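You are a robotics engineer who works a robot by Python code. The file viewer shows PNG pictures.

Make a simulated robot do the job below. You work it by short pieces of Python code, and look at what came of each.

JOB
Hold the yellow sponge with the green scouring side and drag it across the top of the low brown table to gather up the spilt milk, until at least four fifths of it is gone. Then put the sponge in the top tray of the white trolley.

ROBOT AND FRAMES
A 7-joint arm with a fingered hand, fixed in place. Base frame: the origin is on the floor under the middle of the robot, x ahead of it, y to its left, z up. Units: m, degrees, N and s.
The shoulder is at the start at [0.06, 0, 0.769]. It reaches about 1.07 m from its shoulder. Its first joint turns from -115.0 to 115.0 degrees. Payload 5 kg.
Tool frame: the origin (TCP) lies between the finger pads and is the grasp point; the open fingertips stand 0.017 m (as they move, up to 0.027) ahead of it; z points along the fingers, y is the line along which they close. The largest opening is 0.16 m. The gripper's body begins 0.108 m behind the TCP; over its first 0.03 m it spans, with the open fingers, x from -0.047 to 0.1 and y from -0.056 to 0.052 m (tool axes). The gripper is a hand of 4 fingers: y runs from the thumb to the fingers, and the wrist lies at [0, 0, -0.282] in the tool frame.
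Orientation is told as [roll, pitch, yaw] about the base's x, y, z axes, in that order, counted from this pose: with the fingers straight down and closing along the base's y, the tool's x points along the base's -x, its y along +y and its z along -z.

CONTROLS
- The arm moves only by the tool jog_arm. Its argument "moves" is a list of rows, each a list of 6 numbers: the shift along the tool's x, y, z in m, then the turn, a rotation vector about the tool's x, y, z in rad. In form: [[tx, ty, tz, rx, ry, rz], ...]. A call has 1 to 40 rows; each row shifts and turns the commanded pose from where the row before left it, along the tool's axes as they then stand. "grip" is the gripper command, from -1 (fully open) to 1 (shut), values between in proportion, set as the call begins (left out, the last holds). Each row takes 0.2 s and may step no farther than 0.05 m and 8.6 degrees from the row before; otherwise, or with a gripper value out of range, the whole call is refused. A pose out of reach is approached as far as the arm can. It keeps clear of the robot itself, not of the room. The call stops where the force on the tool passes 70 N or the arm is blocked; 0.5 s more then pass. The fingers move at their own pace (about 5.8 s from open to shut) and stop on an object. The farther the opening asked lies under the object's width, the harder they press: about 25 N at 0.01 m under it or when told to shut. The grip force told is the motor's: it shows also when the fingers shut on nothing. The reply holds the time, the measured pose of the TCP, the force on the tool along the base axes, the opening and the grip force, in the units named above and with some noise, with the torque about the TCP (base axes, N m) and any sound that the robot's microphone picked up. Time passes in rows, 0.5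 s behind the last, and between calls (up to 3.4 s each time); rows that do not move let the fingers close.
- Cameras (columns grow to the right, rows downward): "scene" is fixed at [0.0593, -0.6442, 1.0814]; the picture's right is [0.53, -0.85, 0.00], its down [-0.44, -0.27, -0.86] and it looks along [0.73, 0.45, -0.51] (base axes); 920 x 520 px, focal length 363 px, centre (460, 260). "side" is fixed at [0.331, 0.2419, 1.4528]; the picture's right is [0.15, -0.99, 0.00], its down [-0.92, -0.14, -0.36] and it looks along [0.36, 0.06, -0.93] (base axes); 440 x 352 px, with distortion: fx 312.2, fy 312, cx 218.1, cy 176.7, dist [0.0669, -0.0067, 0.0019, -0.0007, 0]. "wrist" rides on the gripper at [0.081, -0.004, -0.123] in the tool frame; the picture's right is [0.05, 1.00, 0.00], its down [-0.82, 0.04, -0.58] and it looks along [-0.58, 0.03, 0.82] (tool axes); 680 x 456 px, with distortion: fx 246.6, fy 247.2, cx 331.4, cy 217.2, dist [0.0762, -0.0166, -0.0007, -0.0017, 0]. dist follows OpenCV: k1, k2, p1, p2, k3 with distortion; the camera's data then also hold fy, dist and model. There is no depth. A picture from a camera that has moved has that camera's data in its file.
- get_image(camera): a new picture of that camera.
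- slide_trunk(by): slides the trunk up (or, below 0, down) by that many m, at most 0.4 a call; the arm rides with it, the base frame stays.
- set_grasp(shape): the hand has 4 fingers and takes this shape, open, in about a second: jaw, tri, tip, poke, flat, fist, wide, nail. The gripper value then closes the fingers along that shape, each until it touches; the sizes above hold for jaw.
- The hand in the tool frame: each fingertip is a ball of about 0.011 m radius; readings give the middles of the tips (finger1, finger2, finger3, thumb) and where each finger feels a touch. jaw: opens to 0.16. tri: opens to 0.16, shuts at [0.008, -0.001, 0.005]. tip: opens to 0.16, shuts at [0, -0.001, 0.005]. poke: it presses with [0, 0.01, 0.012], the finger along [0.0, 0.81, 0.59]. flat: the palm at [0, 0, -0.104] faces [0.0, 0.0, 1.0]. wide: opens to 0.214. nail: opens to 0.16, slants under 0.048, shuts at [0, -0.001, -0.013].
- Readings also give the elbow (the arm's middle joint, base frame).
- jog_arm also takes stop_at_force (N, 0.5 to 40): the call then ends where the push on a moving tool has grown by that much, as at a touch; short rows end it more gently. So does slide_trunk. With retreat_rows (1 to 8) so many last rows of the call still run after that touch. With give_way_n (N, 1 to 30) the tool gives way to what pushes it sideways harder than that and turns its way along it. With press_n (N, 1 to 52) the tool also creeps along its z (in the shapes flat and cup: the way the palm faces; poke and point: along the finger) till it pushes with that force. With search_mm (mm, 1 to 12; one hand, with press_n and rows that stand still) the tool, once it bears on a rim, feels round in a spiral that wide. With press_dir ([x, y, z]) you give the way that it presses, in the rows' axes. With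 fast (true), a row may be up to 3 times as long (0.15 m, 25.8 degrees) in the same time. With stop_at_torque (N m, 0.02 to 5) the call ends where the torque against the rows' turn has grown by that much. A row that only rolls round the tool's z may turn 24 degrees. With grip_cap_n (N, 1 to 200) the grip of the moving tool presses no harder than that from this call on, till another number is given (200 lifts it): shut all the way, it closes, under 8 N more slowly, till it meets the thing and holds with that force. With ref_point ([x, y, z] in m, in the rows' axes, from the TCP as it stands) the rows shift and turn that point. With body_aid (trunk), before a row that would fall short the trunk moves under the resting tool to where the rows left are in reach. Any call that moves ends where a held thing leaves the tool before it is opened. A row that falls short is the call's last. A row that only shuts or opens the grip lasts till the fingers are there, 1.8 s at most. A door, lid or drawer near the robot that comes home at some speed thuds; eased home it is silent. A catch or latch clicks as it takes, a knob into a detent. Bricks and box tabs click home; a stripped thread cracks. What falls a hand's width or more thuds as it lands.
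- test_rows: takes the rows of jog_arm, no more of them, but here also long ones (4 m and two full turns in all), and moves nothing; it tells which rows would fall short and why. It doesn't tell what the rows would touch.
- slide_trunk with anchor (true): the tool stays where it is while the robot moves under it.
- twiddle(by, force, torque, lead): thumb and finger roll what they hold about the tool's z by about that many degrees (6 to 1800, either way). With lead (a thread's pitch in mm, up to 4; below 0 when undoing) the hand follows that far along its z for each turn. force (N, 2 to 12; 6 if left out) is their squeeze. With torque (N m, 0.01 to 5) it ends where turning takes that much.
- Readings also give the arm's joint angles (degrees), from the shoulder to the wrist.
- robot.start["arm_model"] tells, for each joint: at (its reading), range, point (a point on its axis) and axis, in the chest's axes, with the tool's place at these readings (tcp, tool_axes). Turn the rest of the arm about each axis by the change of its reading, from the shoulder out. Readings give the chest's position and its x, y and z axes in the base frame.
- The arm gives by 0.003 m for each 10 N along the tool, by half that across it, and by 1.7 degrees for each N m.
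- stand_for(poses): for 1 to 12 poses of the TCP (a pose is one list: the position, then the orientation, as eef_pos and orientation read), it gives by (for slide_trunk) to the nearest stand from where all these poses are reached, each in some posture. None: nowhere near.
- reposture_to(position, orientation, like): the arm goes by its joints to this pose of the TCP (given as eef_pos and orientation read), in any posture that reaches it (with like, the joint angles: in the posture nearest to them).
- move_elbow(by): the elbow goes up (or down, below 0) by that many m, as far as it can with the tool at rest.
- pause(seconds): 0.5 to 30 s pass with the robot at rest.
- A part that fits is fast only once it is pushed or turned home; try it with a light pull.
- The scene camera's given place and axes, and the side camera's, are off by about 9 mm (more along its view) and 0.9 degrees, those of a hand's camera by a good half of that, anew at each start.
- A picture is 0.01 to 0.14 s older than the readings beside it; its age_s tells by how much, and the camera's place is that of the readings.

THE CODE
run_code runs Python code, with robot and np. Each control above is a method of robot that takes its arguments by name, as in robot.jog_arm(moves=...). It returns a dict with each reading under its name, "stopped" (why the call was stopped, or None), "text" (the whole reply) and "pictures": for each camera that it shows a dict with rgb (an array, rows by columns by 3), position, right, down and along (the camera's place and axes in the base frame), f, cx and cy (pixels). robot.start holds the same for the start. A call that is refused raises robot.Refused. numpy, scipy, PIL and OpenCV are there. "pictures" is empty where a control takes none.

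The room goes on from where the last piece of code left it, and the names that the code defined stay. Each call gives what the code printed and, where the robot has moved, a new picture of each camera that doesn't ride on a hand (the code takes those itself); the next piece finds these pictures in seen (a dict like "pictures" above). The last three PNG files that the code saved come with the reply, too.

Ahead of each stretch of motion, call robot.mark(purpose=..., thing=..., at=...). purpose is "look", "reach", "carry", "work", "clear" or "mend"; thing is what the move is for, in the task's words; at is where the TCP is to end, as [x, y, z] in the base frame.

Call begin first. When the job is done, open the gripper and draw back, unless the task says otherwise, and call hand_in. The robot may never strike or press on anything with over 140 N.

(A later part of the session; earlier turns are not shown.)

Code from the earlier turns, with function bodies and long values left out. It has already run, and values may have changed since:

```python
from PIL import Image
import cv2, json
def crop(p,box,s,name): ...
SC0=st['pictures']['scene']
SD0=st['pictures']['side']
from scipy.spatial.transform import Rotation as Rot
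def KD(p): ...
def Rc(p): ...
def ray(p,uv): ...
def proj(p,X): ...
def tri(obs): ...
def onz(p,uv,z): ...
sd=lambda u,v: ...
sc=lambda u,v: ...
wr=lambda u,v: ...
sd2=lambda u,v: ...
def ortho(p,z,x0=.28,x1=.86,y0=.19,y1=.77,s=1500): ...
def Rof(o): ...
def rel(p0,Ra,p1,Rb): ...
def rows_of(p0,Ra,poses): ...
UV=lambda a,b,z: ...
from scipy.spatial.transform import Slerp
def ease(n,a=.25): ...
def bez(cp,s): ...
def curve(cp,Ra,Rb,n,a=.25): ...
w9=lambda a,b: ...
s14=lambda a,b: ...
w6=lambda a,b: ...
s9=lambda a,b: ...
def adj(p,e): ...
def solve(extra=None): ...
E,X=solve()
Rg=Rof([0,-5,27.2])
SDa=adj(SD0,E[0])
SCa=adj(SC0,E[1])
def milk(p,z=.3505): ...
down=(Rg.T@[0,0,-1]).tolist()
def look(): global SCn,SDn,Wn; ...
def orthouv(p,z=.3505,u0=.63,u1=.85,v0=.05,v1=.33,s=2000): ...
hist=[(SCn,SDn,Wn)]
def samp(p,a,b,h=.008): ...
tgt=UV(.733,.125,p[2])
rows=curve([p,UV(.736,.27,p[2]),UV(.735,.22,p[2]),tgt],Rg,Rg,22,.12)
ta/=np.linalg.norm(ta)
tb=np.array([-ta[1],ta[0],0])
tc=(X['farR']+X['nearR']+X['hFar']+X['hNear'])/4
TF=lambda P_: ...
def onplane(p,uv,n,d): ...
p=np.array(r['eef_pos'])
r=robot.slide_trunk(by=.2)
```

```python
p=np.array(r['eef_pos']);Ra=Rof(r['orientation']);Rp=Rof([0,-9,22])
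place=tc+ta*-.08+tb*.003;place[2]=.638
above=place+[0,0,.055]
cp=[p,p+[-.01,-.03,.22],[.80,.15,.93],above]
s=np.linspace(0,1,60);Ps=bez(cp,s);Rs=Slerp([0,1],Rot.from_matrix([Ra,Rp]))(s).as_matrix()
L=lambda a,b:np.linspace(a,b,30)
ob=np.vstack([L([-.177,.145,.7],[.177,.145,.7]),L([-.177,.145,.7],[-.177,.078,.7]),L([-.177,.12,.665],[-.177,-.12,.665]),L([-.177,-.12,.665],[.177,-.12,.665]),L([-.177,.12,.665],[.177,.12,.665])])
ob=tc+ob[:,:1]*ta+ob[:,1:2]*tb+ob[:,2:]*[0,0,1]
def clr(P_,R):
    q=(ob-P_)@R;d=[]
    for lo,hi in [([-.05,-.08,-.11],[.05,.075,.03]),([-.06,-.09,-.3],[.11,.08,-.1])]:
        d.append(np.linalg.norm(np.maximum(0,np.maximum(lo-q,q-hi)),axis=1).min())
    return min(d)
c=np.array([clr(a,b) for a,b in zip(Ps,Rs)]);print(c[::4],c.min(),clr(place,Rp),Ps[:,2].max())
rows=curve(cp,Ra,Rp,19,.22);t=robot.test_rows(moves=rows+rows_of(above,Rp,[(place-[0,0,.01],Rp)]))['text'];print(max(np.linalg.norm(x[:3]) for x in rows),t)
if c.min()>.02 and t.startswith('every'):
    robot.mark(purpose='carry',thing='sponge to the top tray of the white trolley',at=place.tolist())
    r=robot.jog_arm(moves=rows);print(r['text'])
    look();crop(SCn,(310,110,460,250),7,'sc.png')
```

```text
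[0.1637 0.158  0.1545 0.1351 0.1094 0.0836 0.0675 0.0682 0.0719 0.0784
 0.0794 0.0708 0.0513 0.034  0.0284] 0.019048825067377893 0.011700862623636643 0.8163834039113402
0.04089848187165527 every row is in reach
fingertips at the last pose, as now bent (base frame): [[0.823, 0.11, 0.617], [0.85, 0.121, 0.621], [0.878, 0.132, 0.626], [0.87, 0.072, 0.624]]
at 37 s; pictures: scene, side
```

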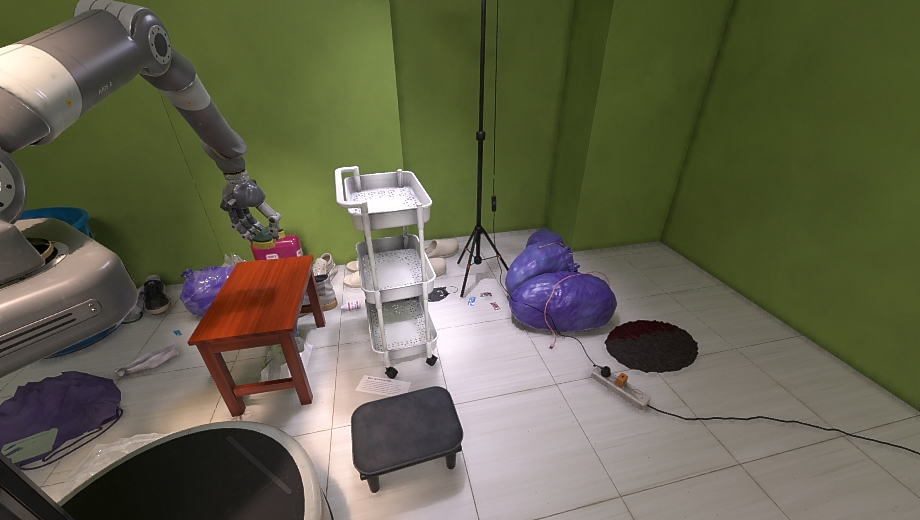

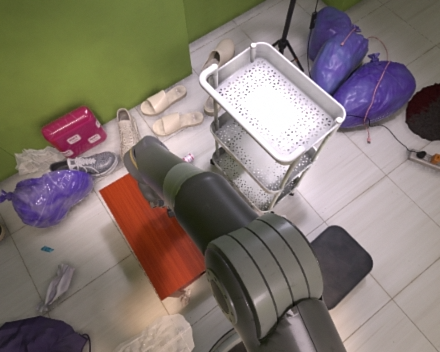

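```python
Rp=Rof([0,-10,25]);place=tc+ta*-.07+tb*.003;place[2]=.639;above=place+[0,0,.05]
def clr(P_,R,full=False):
    q=(ob-P_)@R;d=[]
    for lo,hi in [([-.05,-.07,-.015],[.05,.0,.03]),([-.02,-.088,-.11],[.02,-.02,.017]),([-.048,-.01,-.11],[.048,.082,.017]),([-.05,-.06,-.3],[.05,.06,-.1]),([.05,-.03,-.16],[.105,.03,-.1])]:
        d.append(np.linalg.norm(np.maximum(0,np.maximum(lo-q,q-hi)),axis=1).min())
    return np.array(d) if full else min(d)
cp=[p,p+[-.01,-.03,.21],[.82,.15,.91],above];Ps=bez(cp,s);Rs=Slerp([0,1],Rot.from_matrix([Ra,Rp]))(s).as_matrix()
c=np.array([clr(a,b) for a,b in zip(Ps,Rs)]);print(c[::4],c.min(),clr(place,Rp,True),Ps[:,2].max())
rows=curve(cp,Ra,Rp,19,.22);t=robot.test_rows(moves=rows+rows_of(above,Rp,[(place-[0,0,.01],Rp)]))['text'];print(max(np.linalg.norm(x[:3]) for x in rows),t)
if c.min()>.02 and t.startswith('every'):
    robot.mark(purpose='carry',thing='sponge to the top tray of the white trolley',at=place.tolist())
    r=robot.jog_arm(moves=rows);print(r['text'])
    look();crop(SCn,(310,110,460,250),7,'sc.png')
```

```text
[0.1813 0.1736 0.1587 0.1374 0.1113 0.0852 0.0656 0.0591 0.0604 0.065
 0.0668 0.0681 0.0562 0.0361 0.0324] 0.02370512927306017 [0.0368 0.0363 0.021  0.0665 0.0207] 0.8040407377679194
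0.03984373156330711 every row is in reach
fingertips at the last pose, as now bent (base frame): [[0.83, 0.116, 0.617], [0.857, 0.129, 0.621], [0.883, 0.141, 0.627], [0.879, 0.081, 0.624]]
clock: 41.4
eef_pos: [0.8576, 0.1262, 0.6883]
orientation: [0.2, -9.6, 25.1]
force: [-0.5, -0.8, -0.7]
moment: [0.02, 0.0, 0.0]
width: 0.0306
grip_force: 9.7
shape: jaw
fingertips: [[0.0294, 0.0022, 0.006], [-0.0008, 0.0022, 0.0067], [-0.03, 0.002, 0.0065], [-0.0006, -0.051, 0.0046]]
joint angles: [-3.0, 70.9, 14.7, 39.2, -32.4, 72.7, -123.6]
elbow: [0.4362, 0.0327, 1.0596]
joints allow a turn about the tool's z of: [320.0, -50.0]
trunk travel left (down, up): [-0.578, 0.412]
chest position: [0.0002, 0.0002, 0.9681]
chest axes: [[1.0, 0.0, -0.0002], [0.0, 1.0, -0.0001], [0.0002, 0.0001, 1.0]]
at 41 s; pictures: scene, side, w.png, sc.png
```

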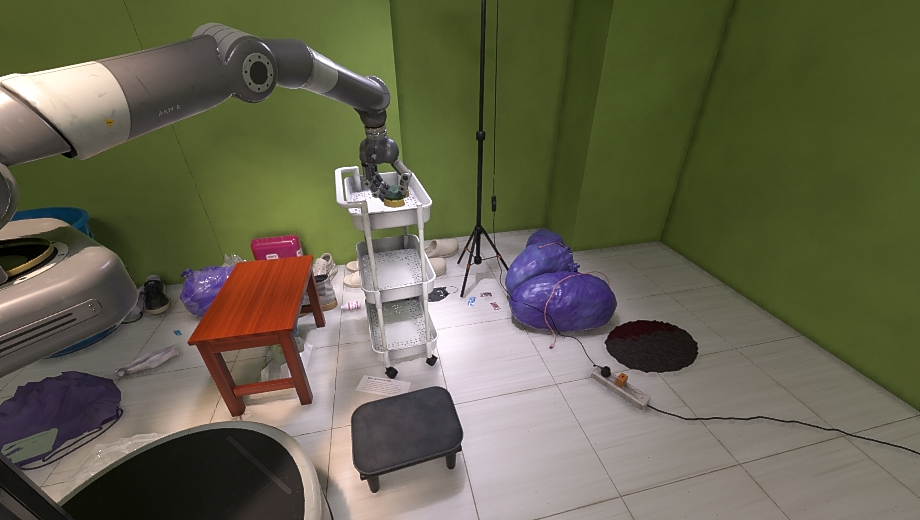

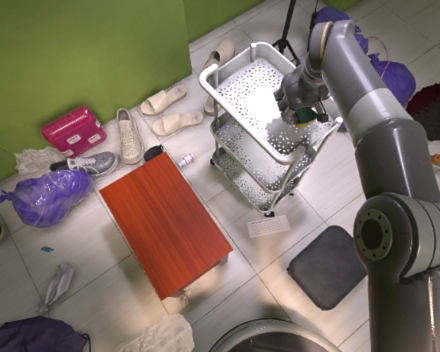

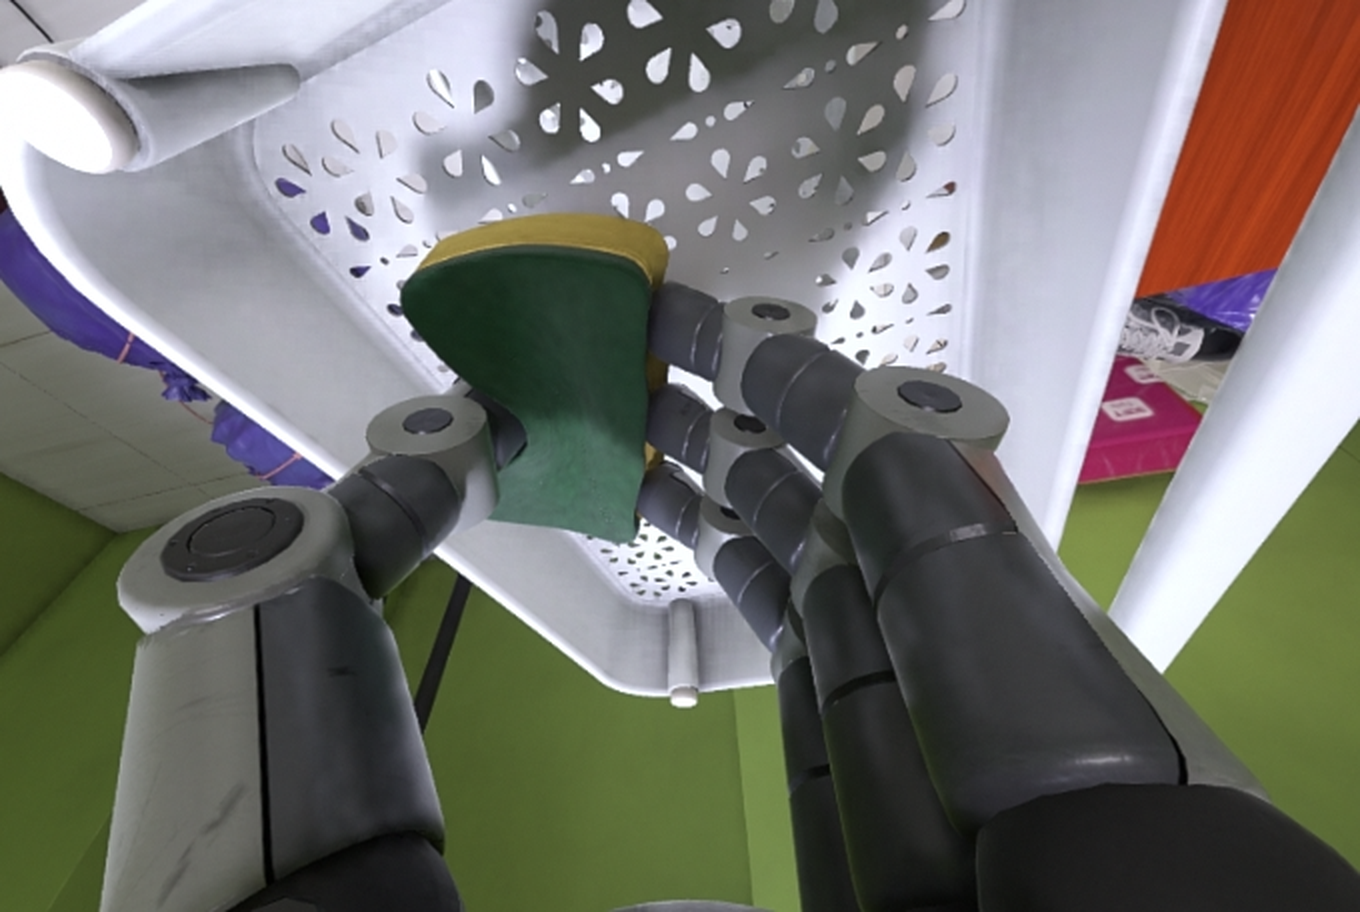

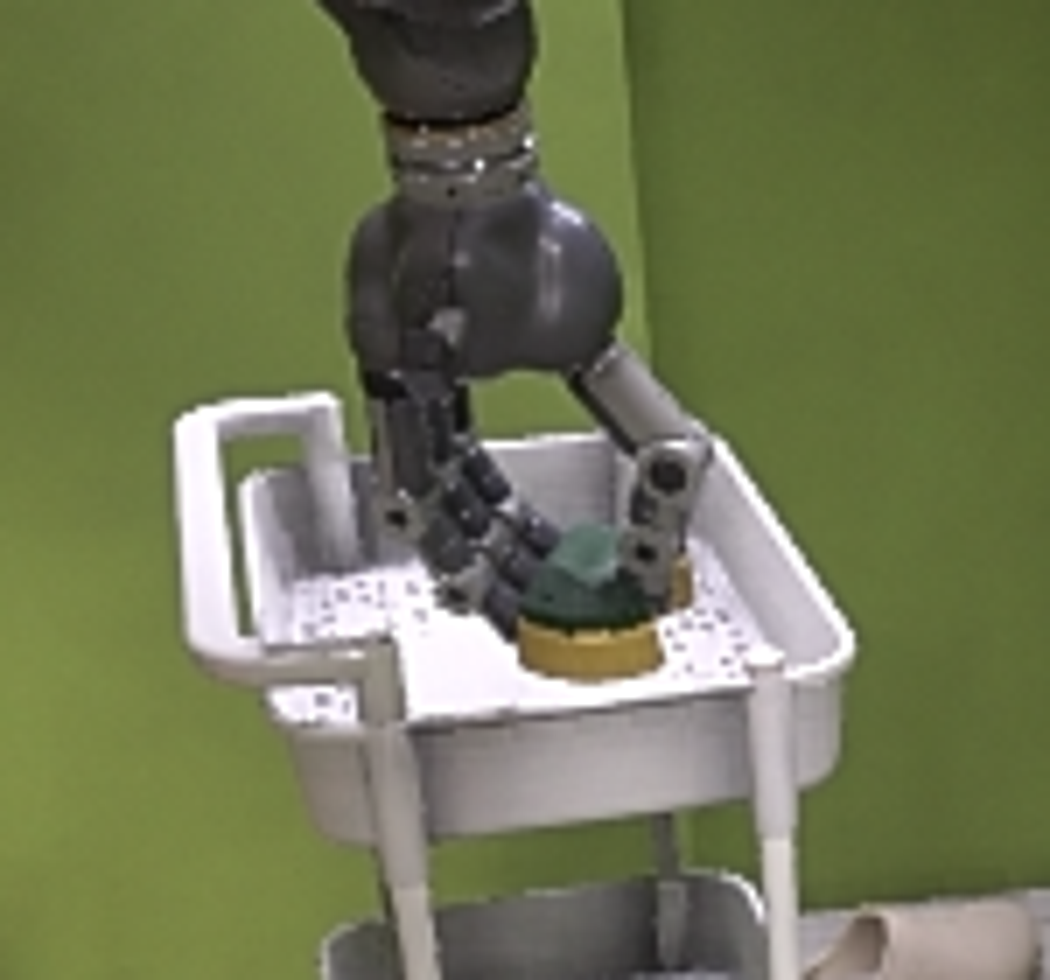

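```python
p=np.array(r['eef_pos']);Ra=Rof(r['orientation']);tgt=p.copy();tgt[2]=.632
robot.mark(purpose='carry',thing='sponge into the top tray of the white trolley',at=[p[0],p[1],.639])
r=robot.jog_arm(moves=curve([p,tgt],Ra,Ra,13,.15),stop_at_force=2.0);print(r['text'])
look();crop(SCn,(310,110,460,250),7,'sc.png')
```

```text
clock: 44.3
eef_pos: [0.8568, 0.1264, 0.6441]
orientation: [0.1, -9.6, 25.1]
force: [0.5, 0.6, 0.5]
moment: [-0.04, -0.01, 0.02]
width: 0.0306
grip_force: 10.2
shape: jaw
fingertips: [[0.0294, 0.0022, 0.006], [-0.0008, 0.0022, 0.0067], [-0.03, 0.002, 0.0065], [-0.0006, -0.051, 0.0046]]
joint angles: [-3.2, 74.9, 14.7, 38.0, -31.9, 69.2, -122.4]
elbow: [0.4455, 0.0317, 1.033]
joints allow a turn about the tool's z of: [320.0, -50.0]
trunk travel left (down, up): [-0.577, 0.413]
chest position: [-0.0, 0.0002, 0.9681]
chest axes: [[1.0, 0.0, 0.0001], [0.0, 1.0, -0.0001], [-0.0001, 0.0001, 1.0]]
stopped in row 12: the force on the tool changed by as much as was asked; the commanded pose now lies on the row's line, as far along as the tool got
at 44 s; pictures: scene, side, w.png, sc.png
```

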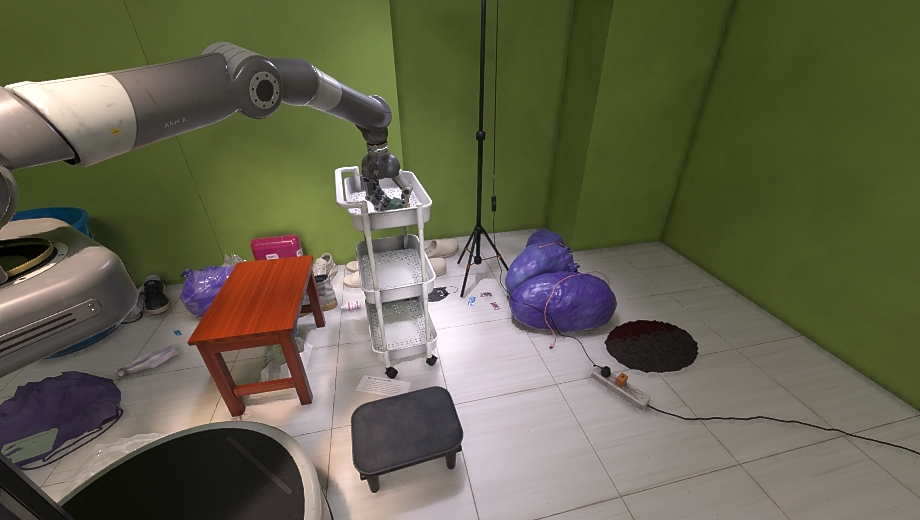

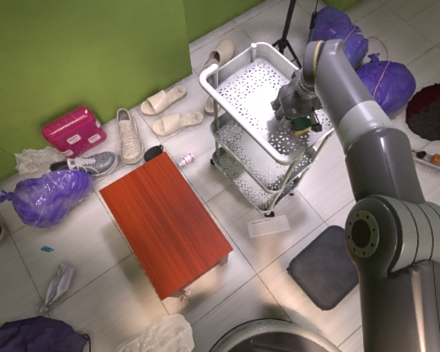

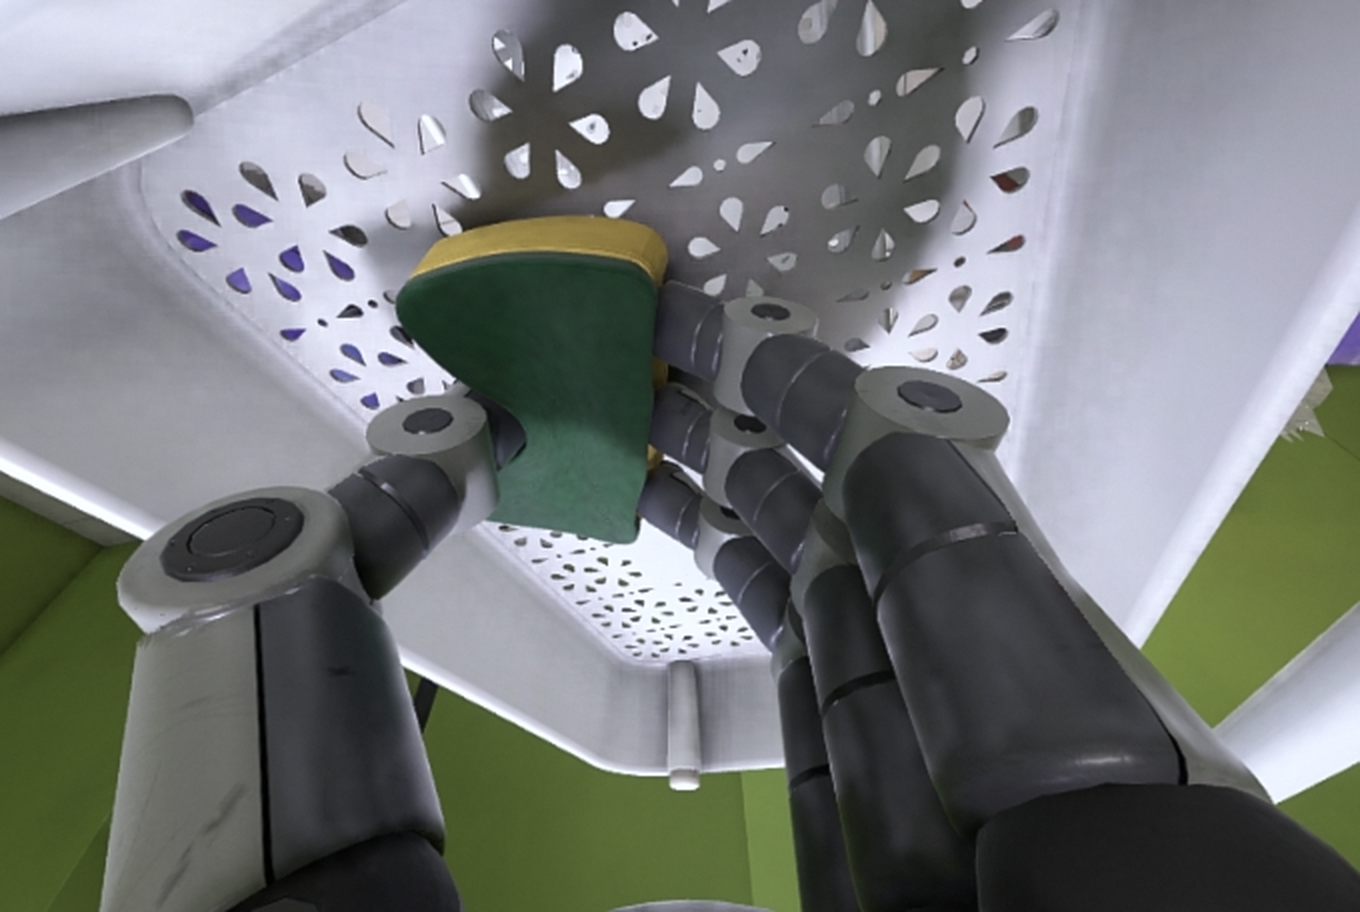

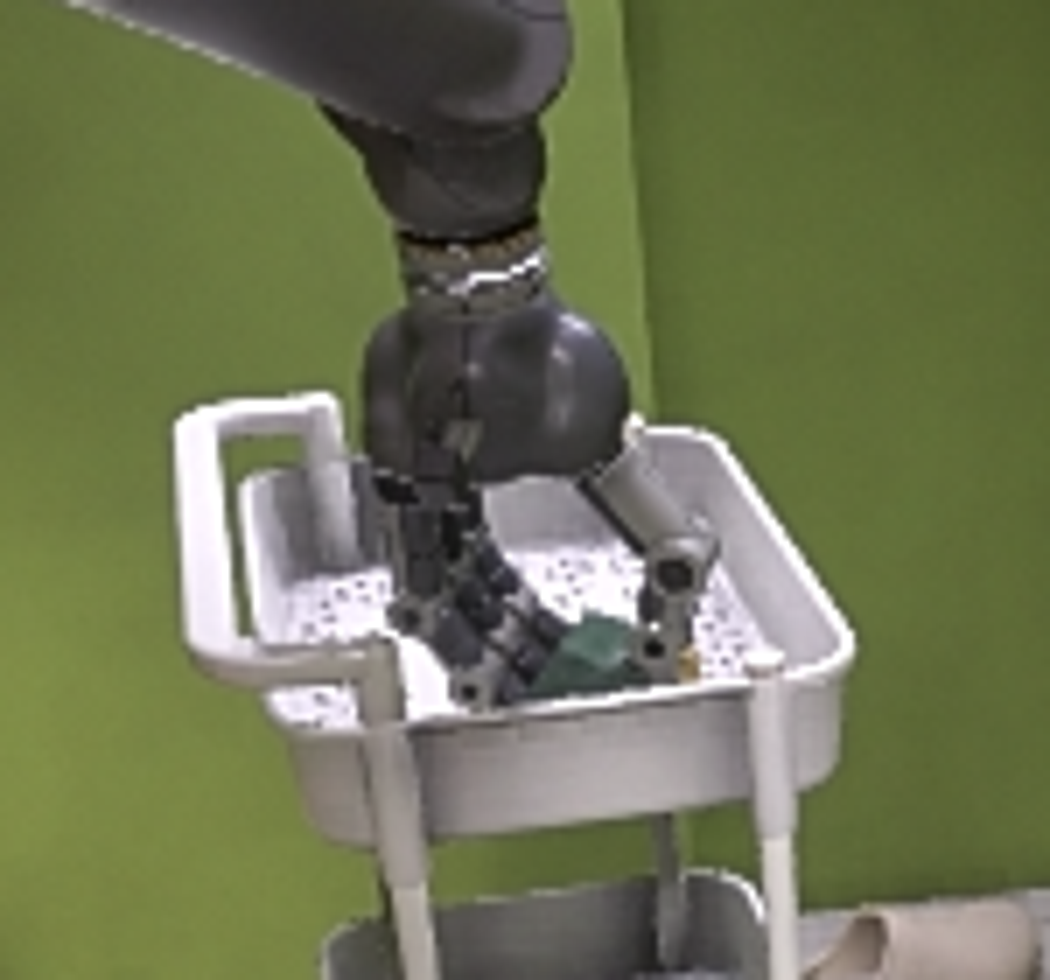

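```python
robot.mark(purpose='clear',thing='sponge in the top tray',at=r['eef_pos'])
r=robot.jog_arm(moves=[[0]*6],grip=-0.15);print(r['text'])
look();crop(SCn,(310,110,460,250),7,'sc.png')
```

```text
clock: 45.4
eef_pos: [0.8563, 0.1268, 0.6428]
orientation: [0.2, -9.6, 25.1]
force: [-0.6, 0.0, 0.4]
mean force: [-0.24, 0.0, 0.55]
moment: [-0.01, 0.01, -0.01]
width: 0.0917
grip_force: 0.0
shape: jaw
fingertips: [[0.03, 0.057, 0.0064], [0.0008, 0.057, 0.0058], [-0.0299, 0.0551, 0.0062], [-0.0008, -0.0593, 0.0035]]
joint angles: [-3.2, 75.0, 14.8, 38.0, -31.9, 69.2, -122.5]
elbow: [0.4431, 0.0326, 1.0314]
joints allow a turn about the tool's z of: [320.0, -50.0]
trunk travel left (down, up): [-0.577, 0.413]
chest position: [0.0001, 0.0002, 0.9681]
chest axes: [[1.0, 0.0, -0.0001], [0.0, 1.0, -0.0001], [0.0001, 0.0001, 1.0]]
at 45 s; pictures: scene, side, w.png, sc.png
```

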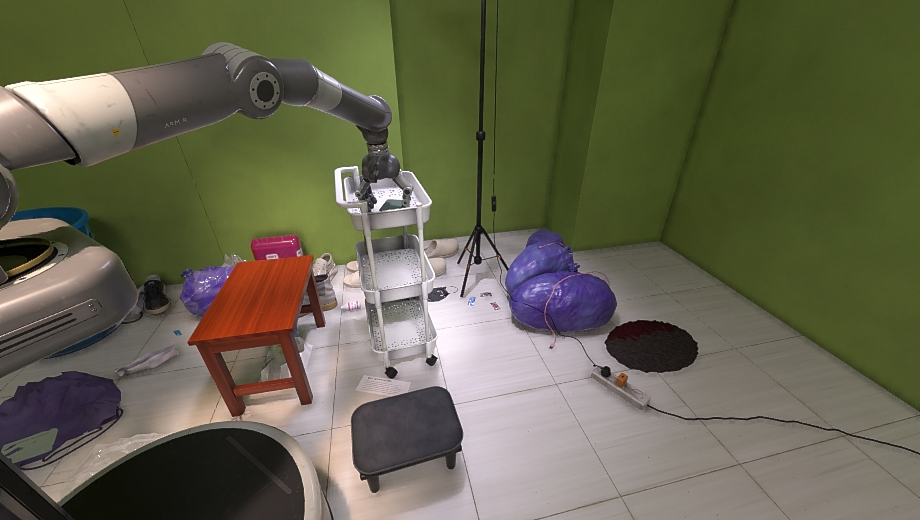

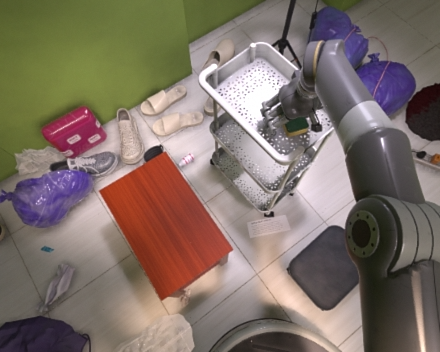

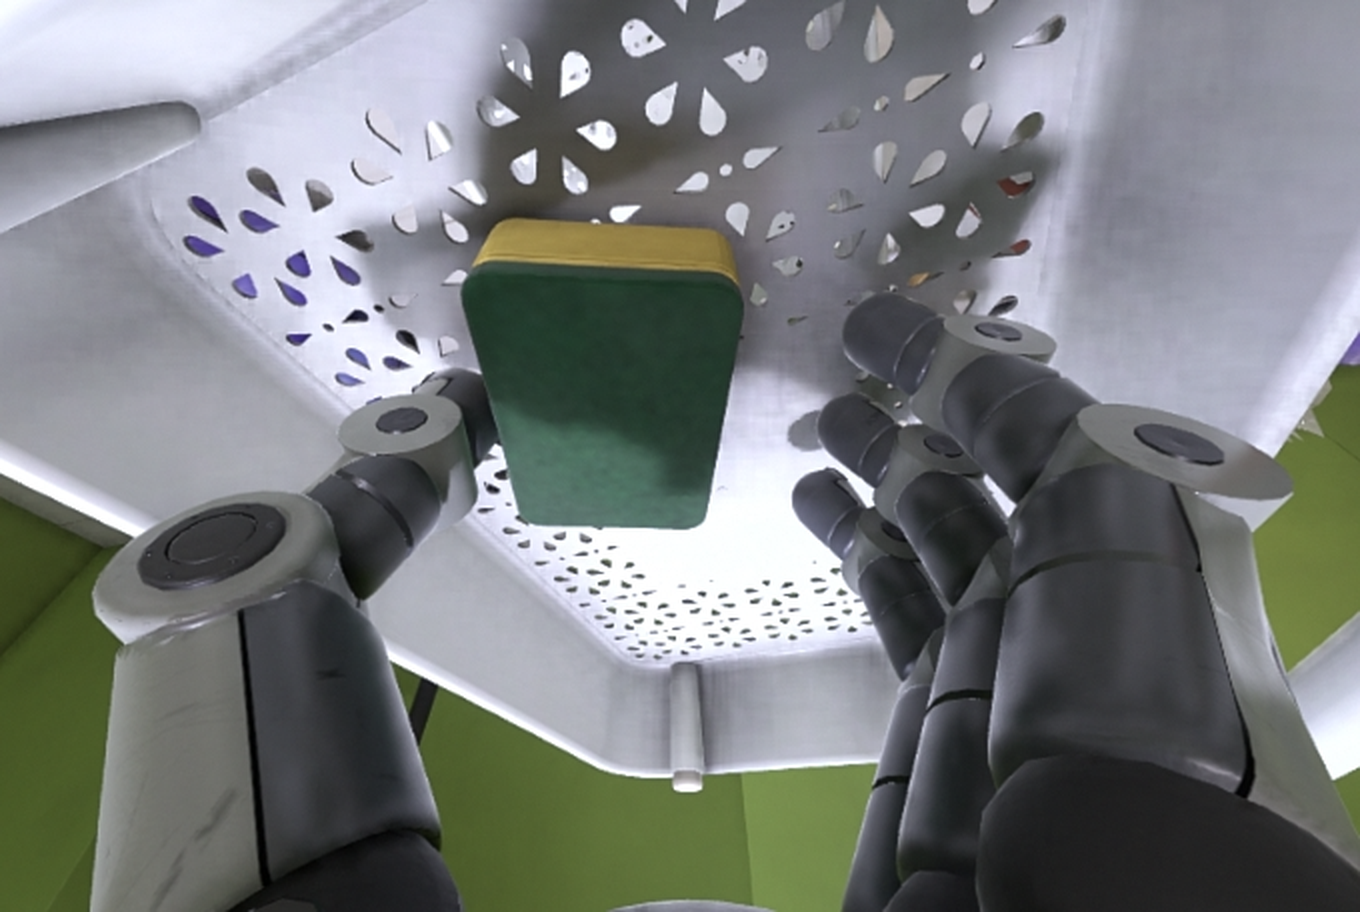

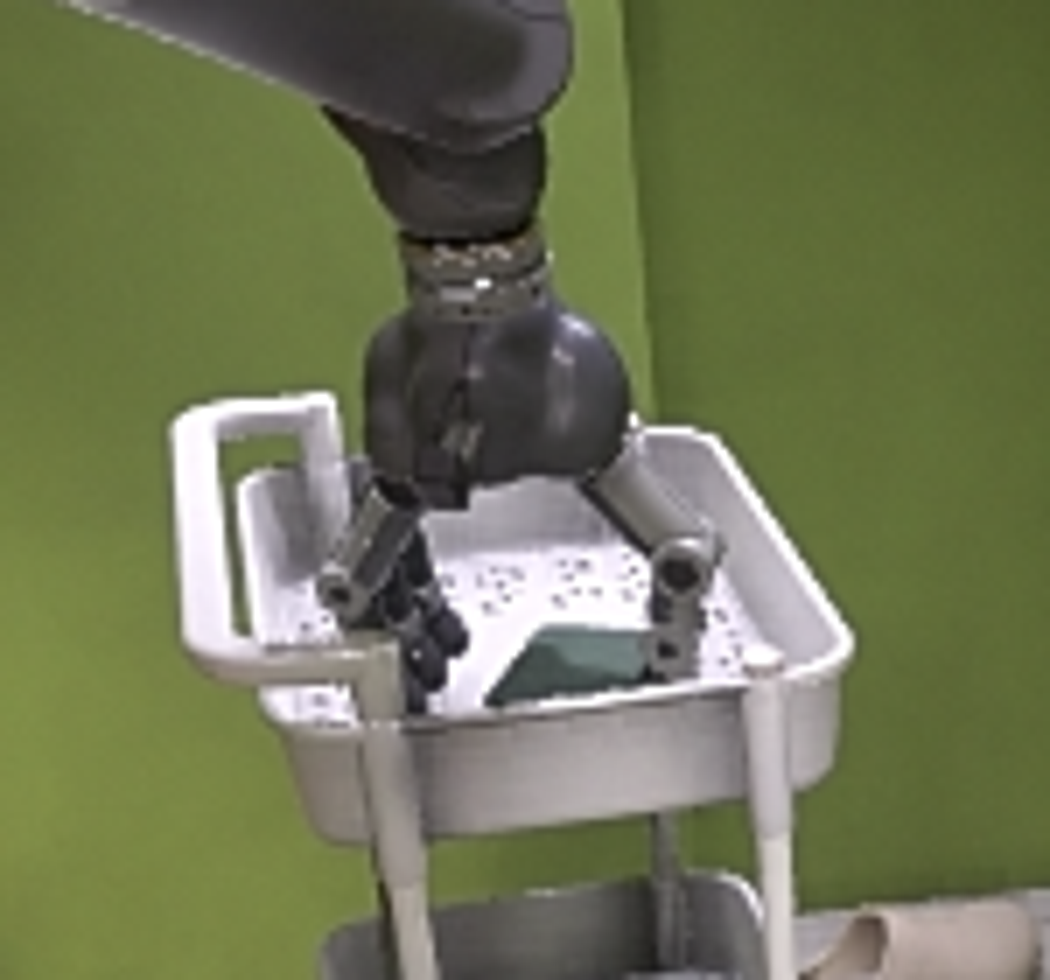

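```python
p=np.array(r['eef_pos']);Ra=Rof(r['orientation']);end=np.array([.74,.06,.85])
cp=[p,p+[.004,-.009,.09],p+[0,-.01,.18],end]
print(min(clr(a,Ra) for a in bez(cp,s)))
rows=curve(cp,Ra,Ra,11,.35);t=robot.test_rows(moves=rows)['text'];print(t)
if t.startswith('every'):
    robot.mark(purpose='clear',thing='sponge in the top tray of the white trolley',at=end.tolist())
    r=robot.jog_arm(moves=rows);print(r['text'])
    look()
    Image.fromarray(cv2.resize(np.hstack([q['rgb'][150:430,170:460] for q in (SC0,SCn)]),None,fx=3,fy=3,interpolation=cv2.INTER_CUBIC)).save('sc.png')
    Image.fromarray(cv2.resize(np.hstack([q['rgb'][30:310,80:360] for q in (SD0,SDn)]),None,fx=3,fy=3,interpolation=cv2.INTER_CUBIC)).save('sd.png')
    print('milk area',[len(milk(q)[1])/4e6 for q in (SDa,SDn,SCa,SCn)])
```

```text
0.021322060264070023
every row is in reach
fingertips at the last pose, as now bent (base frame): [[0.69, 0.1, 0.839], [0.717, 0.112, 0.844], [0.744, 0.124, 0.849], [0.766, 0.007, 0.846]]
clock: 47.9
eef_pos: [0.7388, 0.0611, 0.8493]
orientation: [0.1, -9.7, 25.1]
force: [-0.3, -0.3, 0.6]
moment: [0.01, 0.02, -0.05]
width: 0.0916
grip_force: 0.0
shape: jaw
fingertips: [[0.03, 0.057, 0.0064], [0.0008, 0.057, 0.0058], [-0.0299, 0.0551, 0.0062], [-0.0008, -0.0593, 0.0035]]
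joint angles: [7.9, 37.8, 17.7, 77.8, -27.0, 66.6, -123.7]
elbow: [0.3276, -0.0243, 1.2496]
joints allow a turn about the tool's z of: [360.0, -60.0]
trunk travel left (down, up): [-0.577, 0.413]
chest position: [-0.0, 0.0001, 0.9681]
chest axes: [[1.0, 0.0, 0.0], [0.0, 1.0, 0.0], [0.0, 0.0, 1.0]]
milk area [0.006063, 0.0, 0.00591925, 0.0]
at 48 s; pictures: scene, side, w.png, sc.png, sd.png
```

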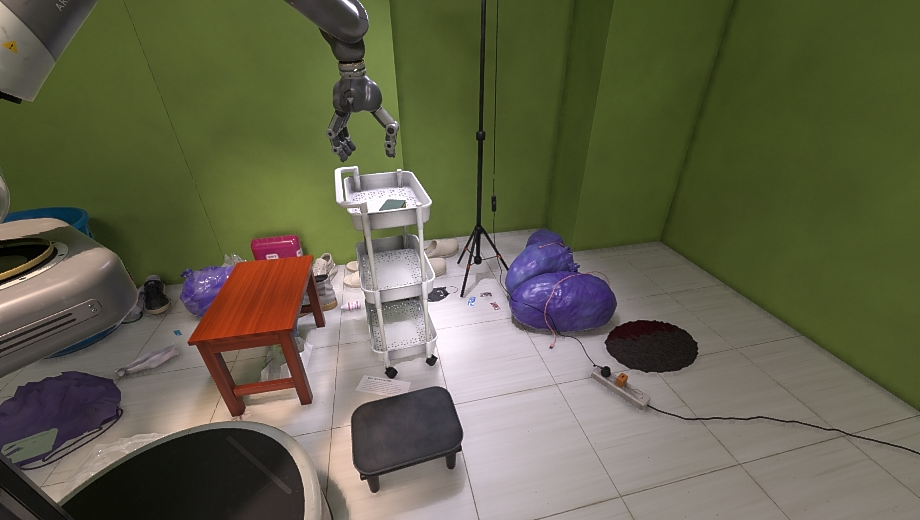

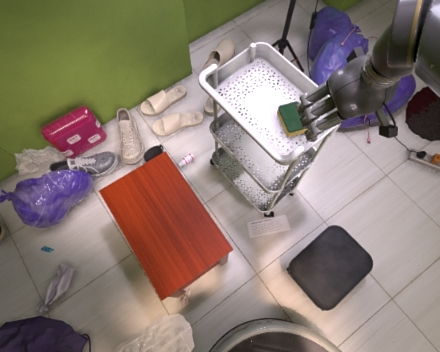

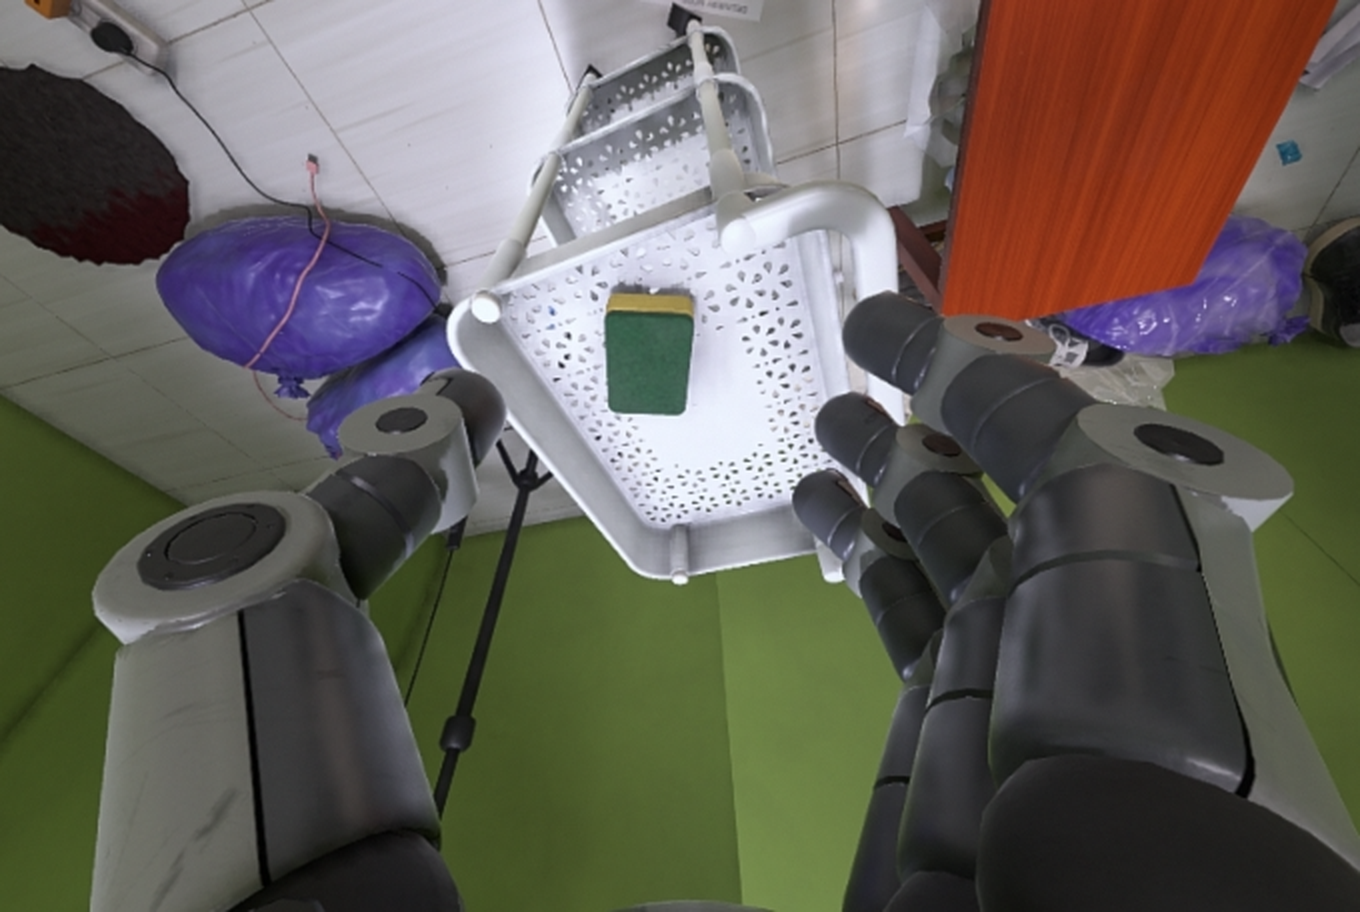

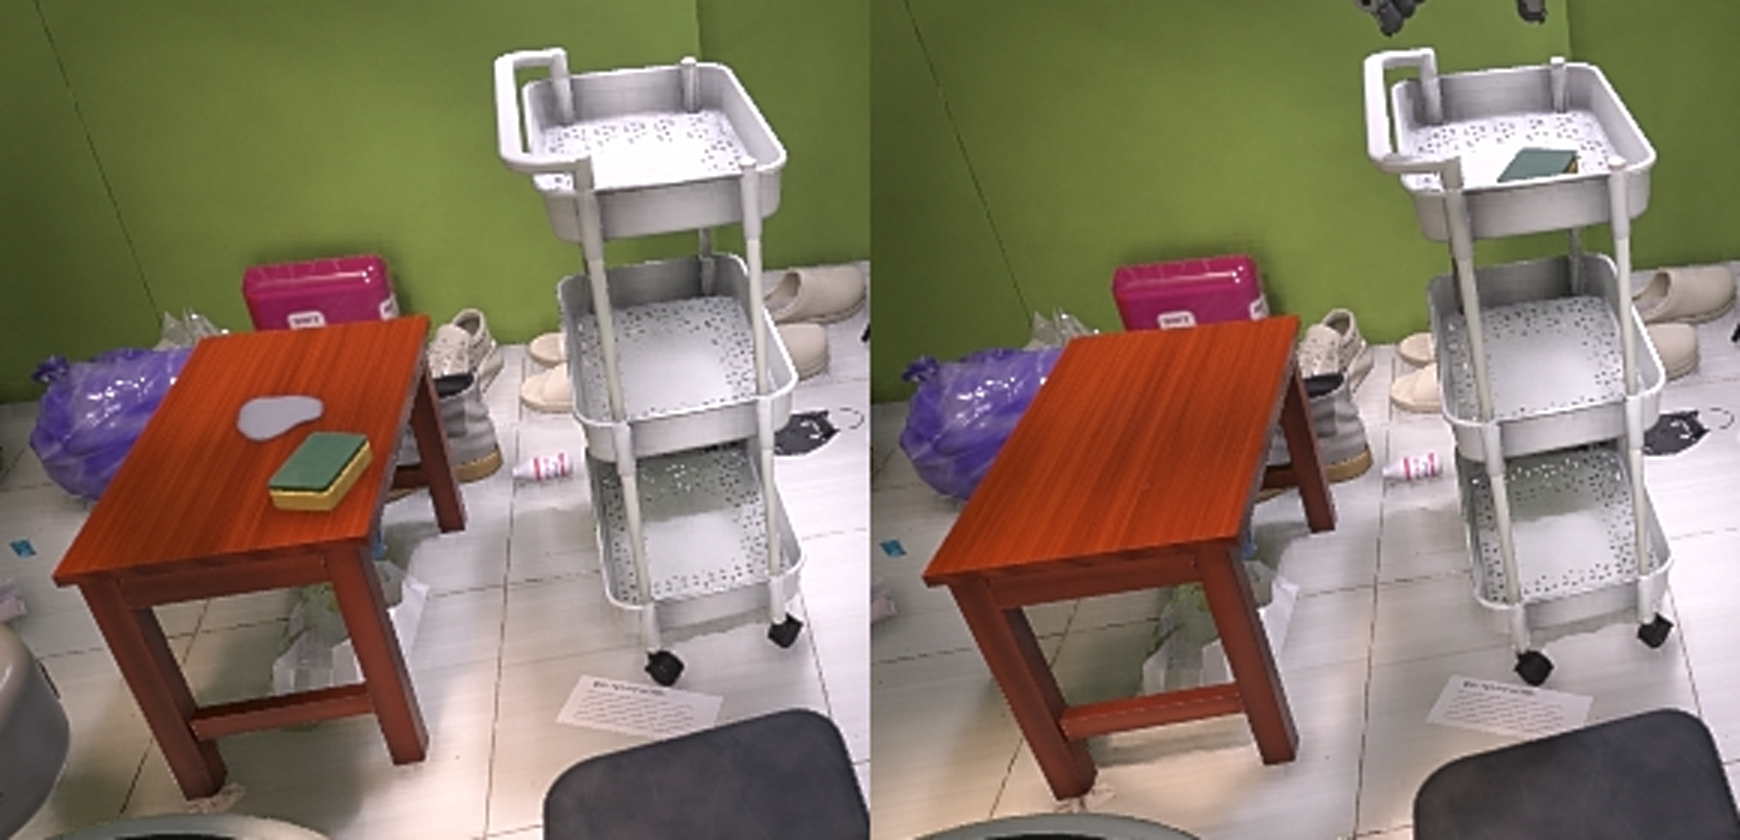

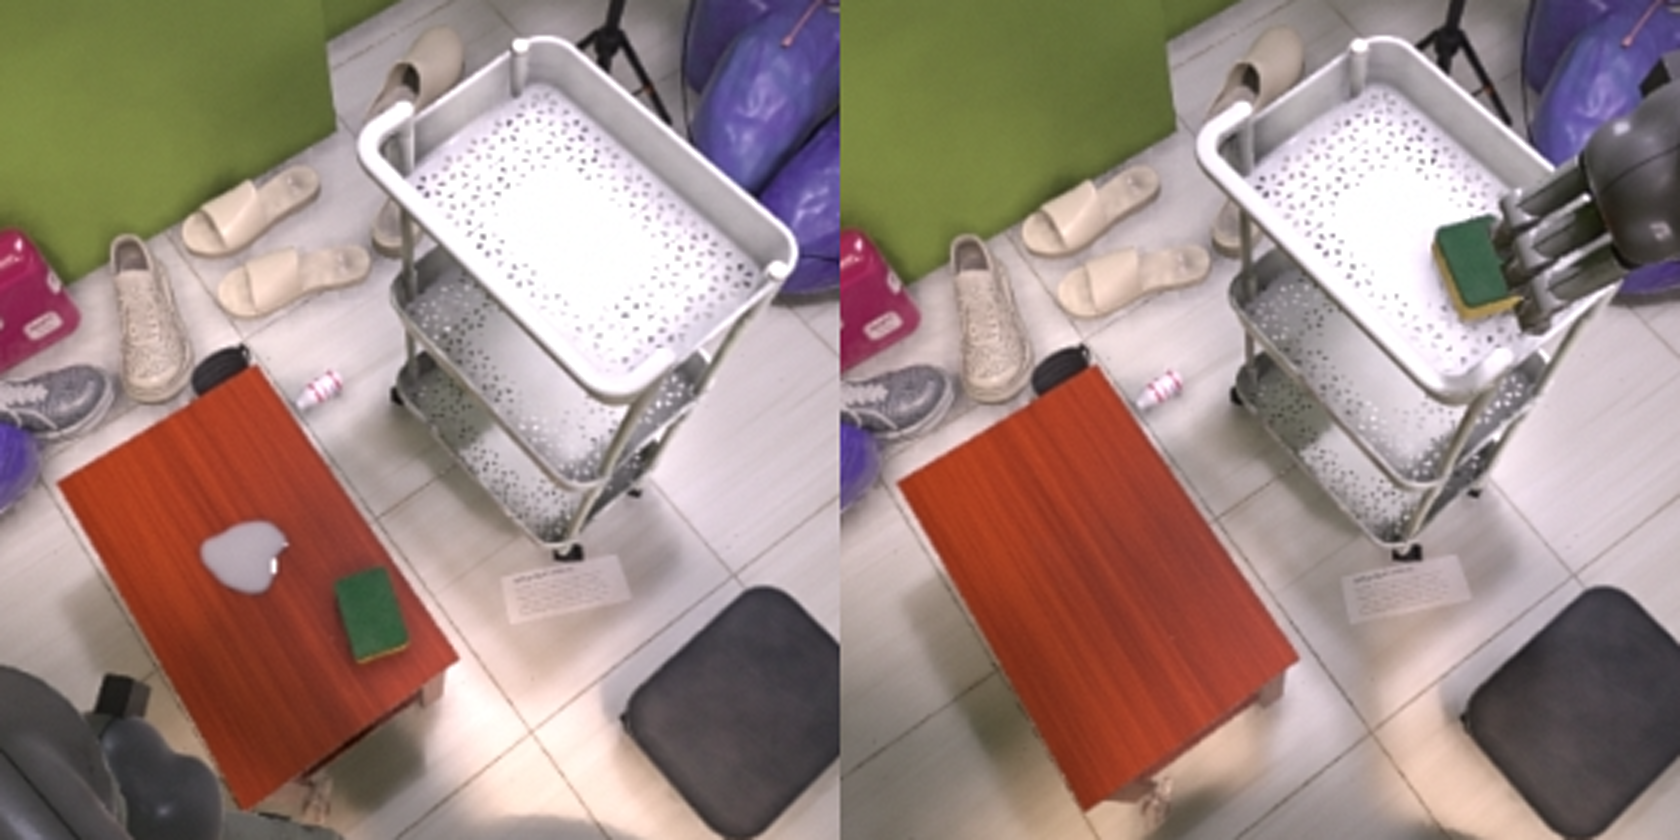

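Request:
hand_in()

```text
Handed in.
```

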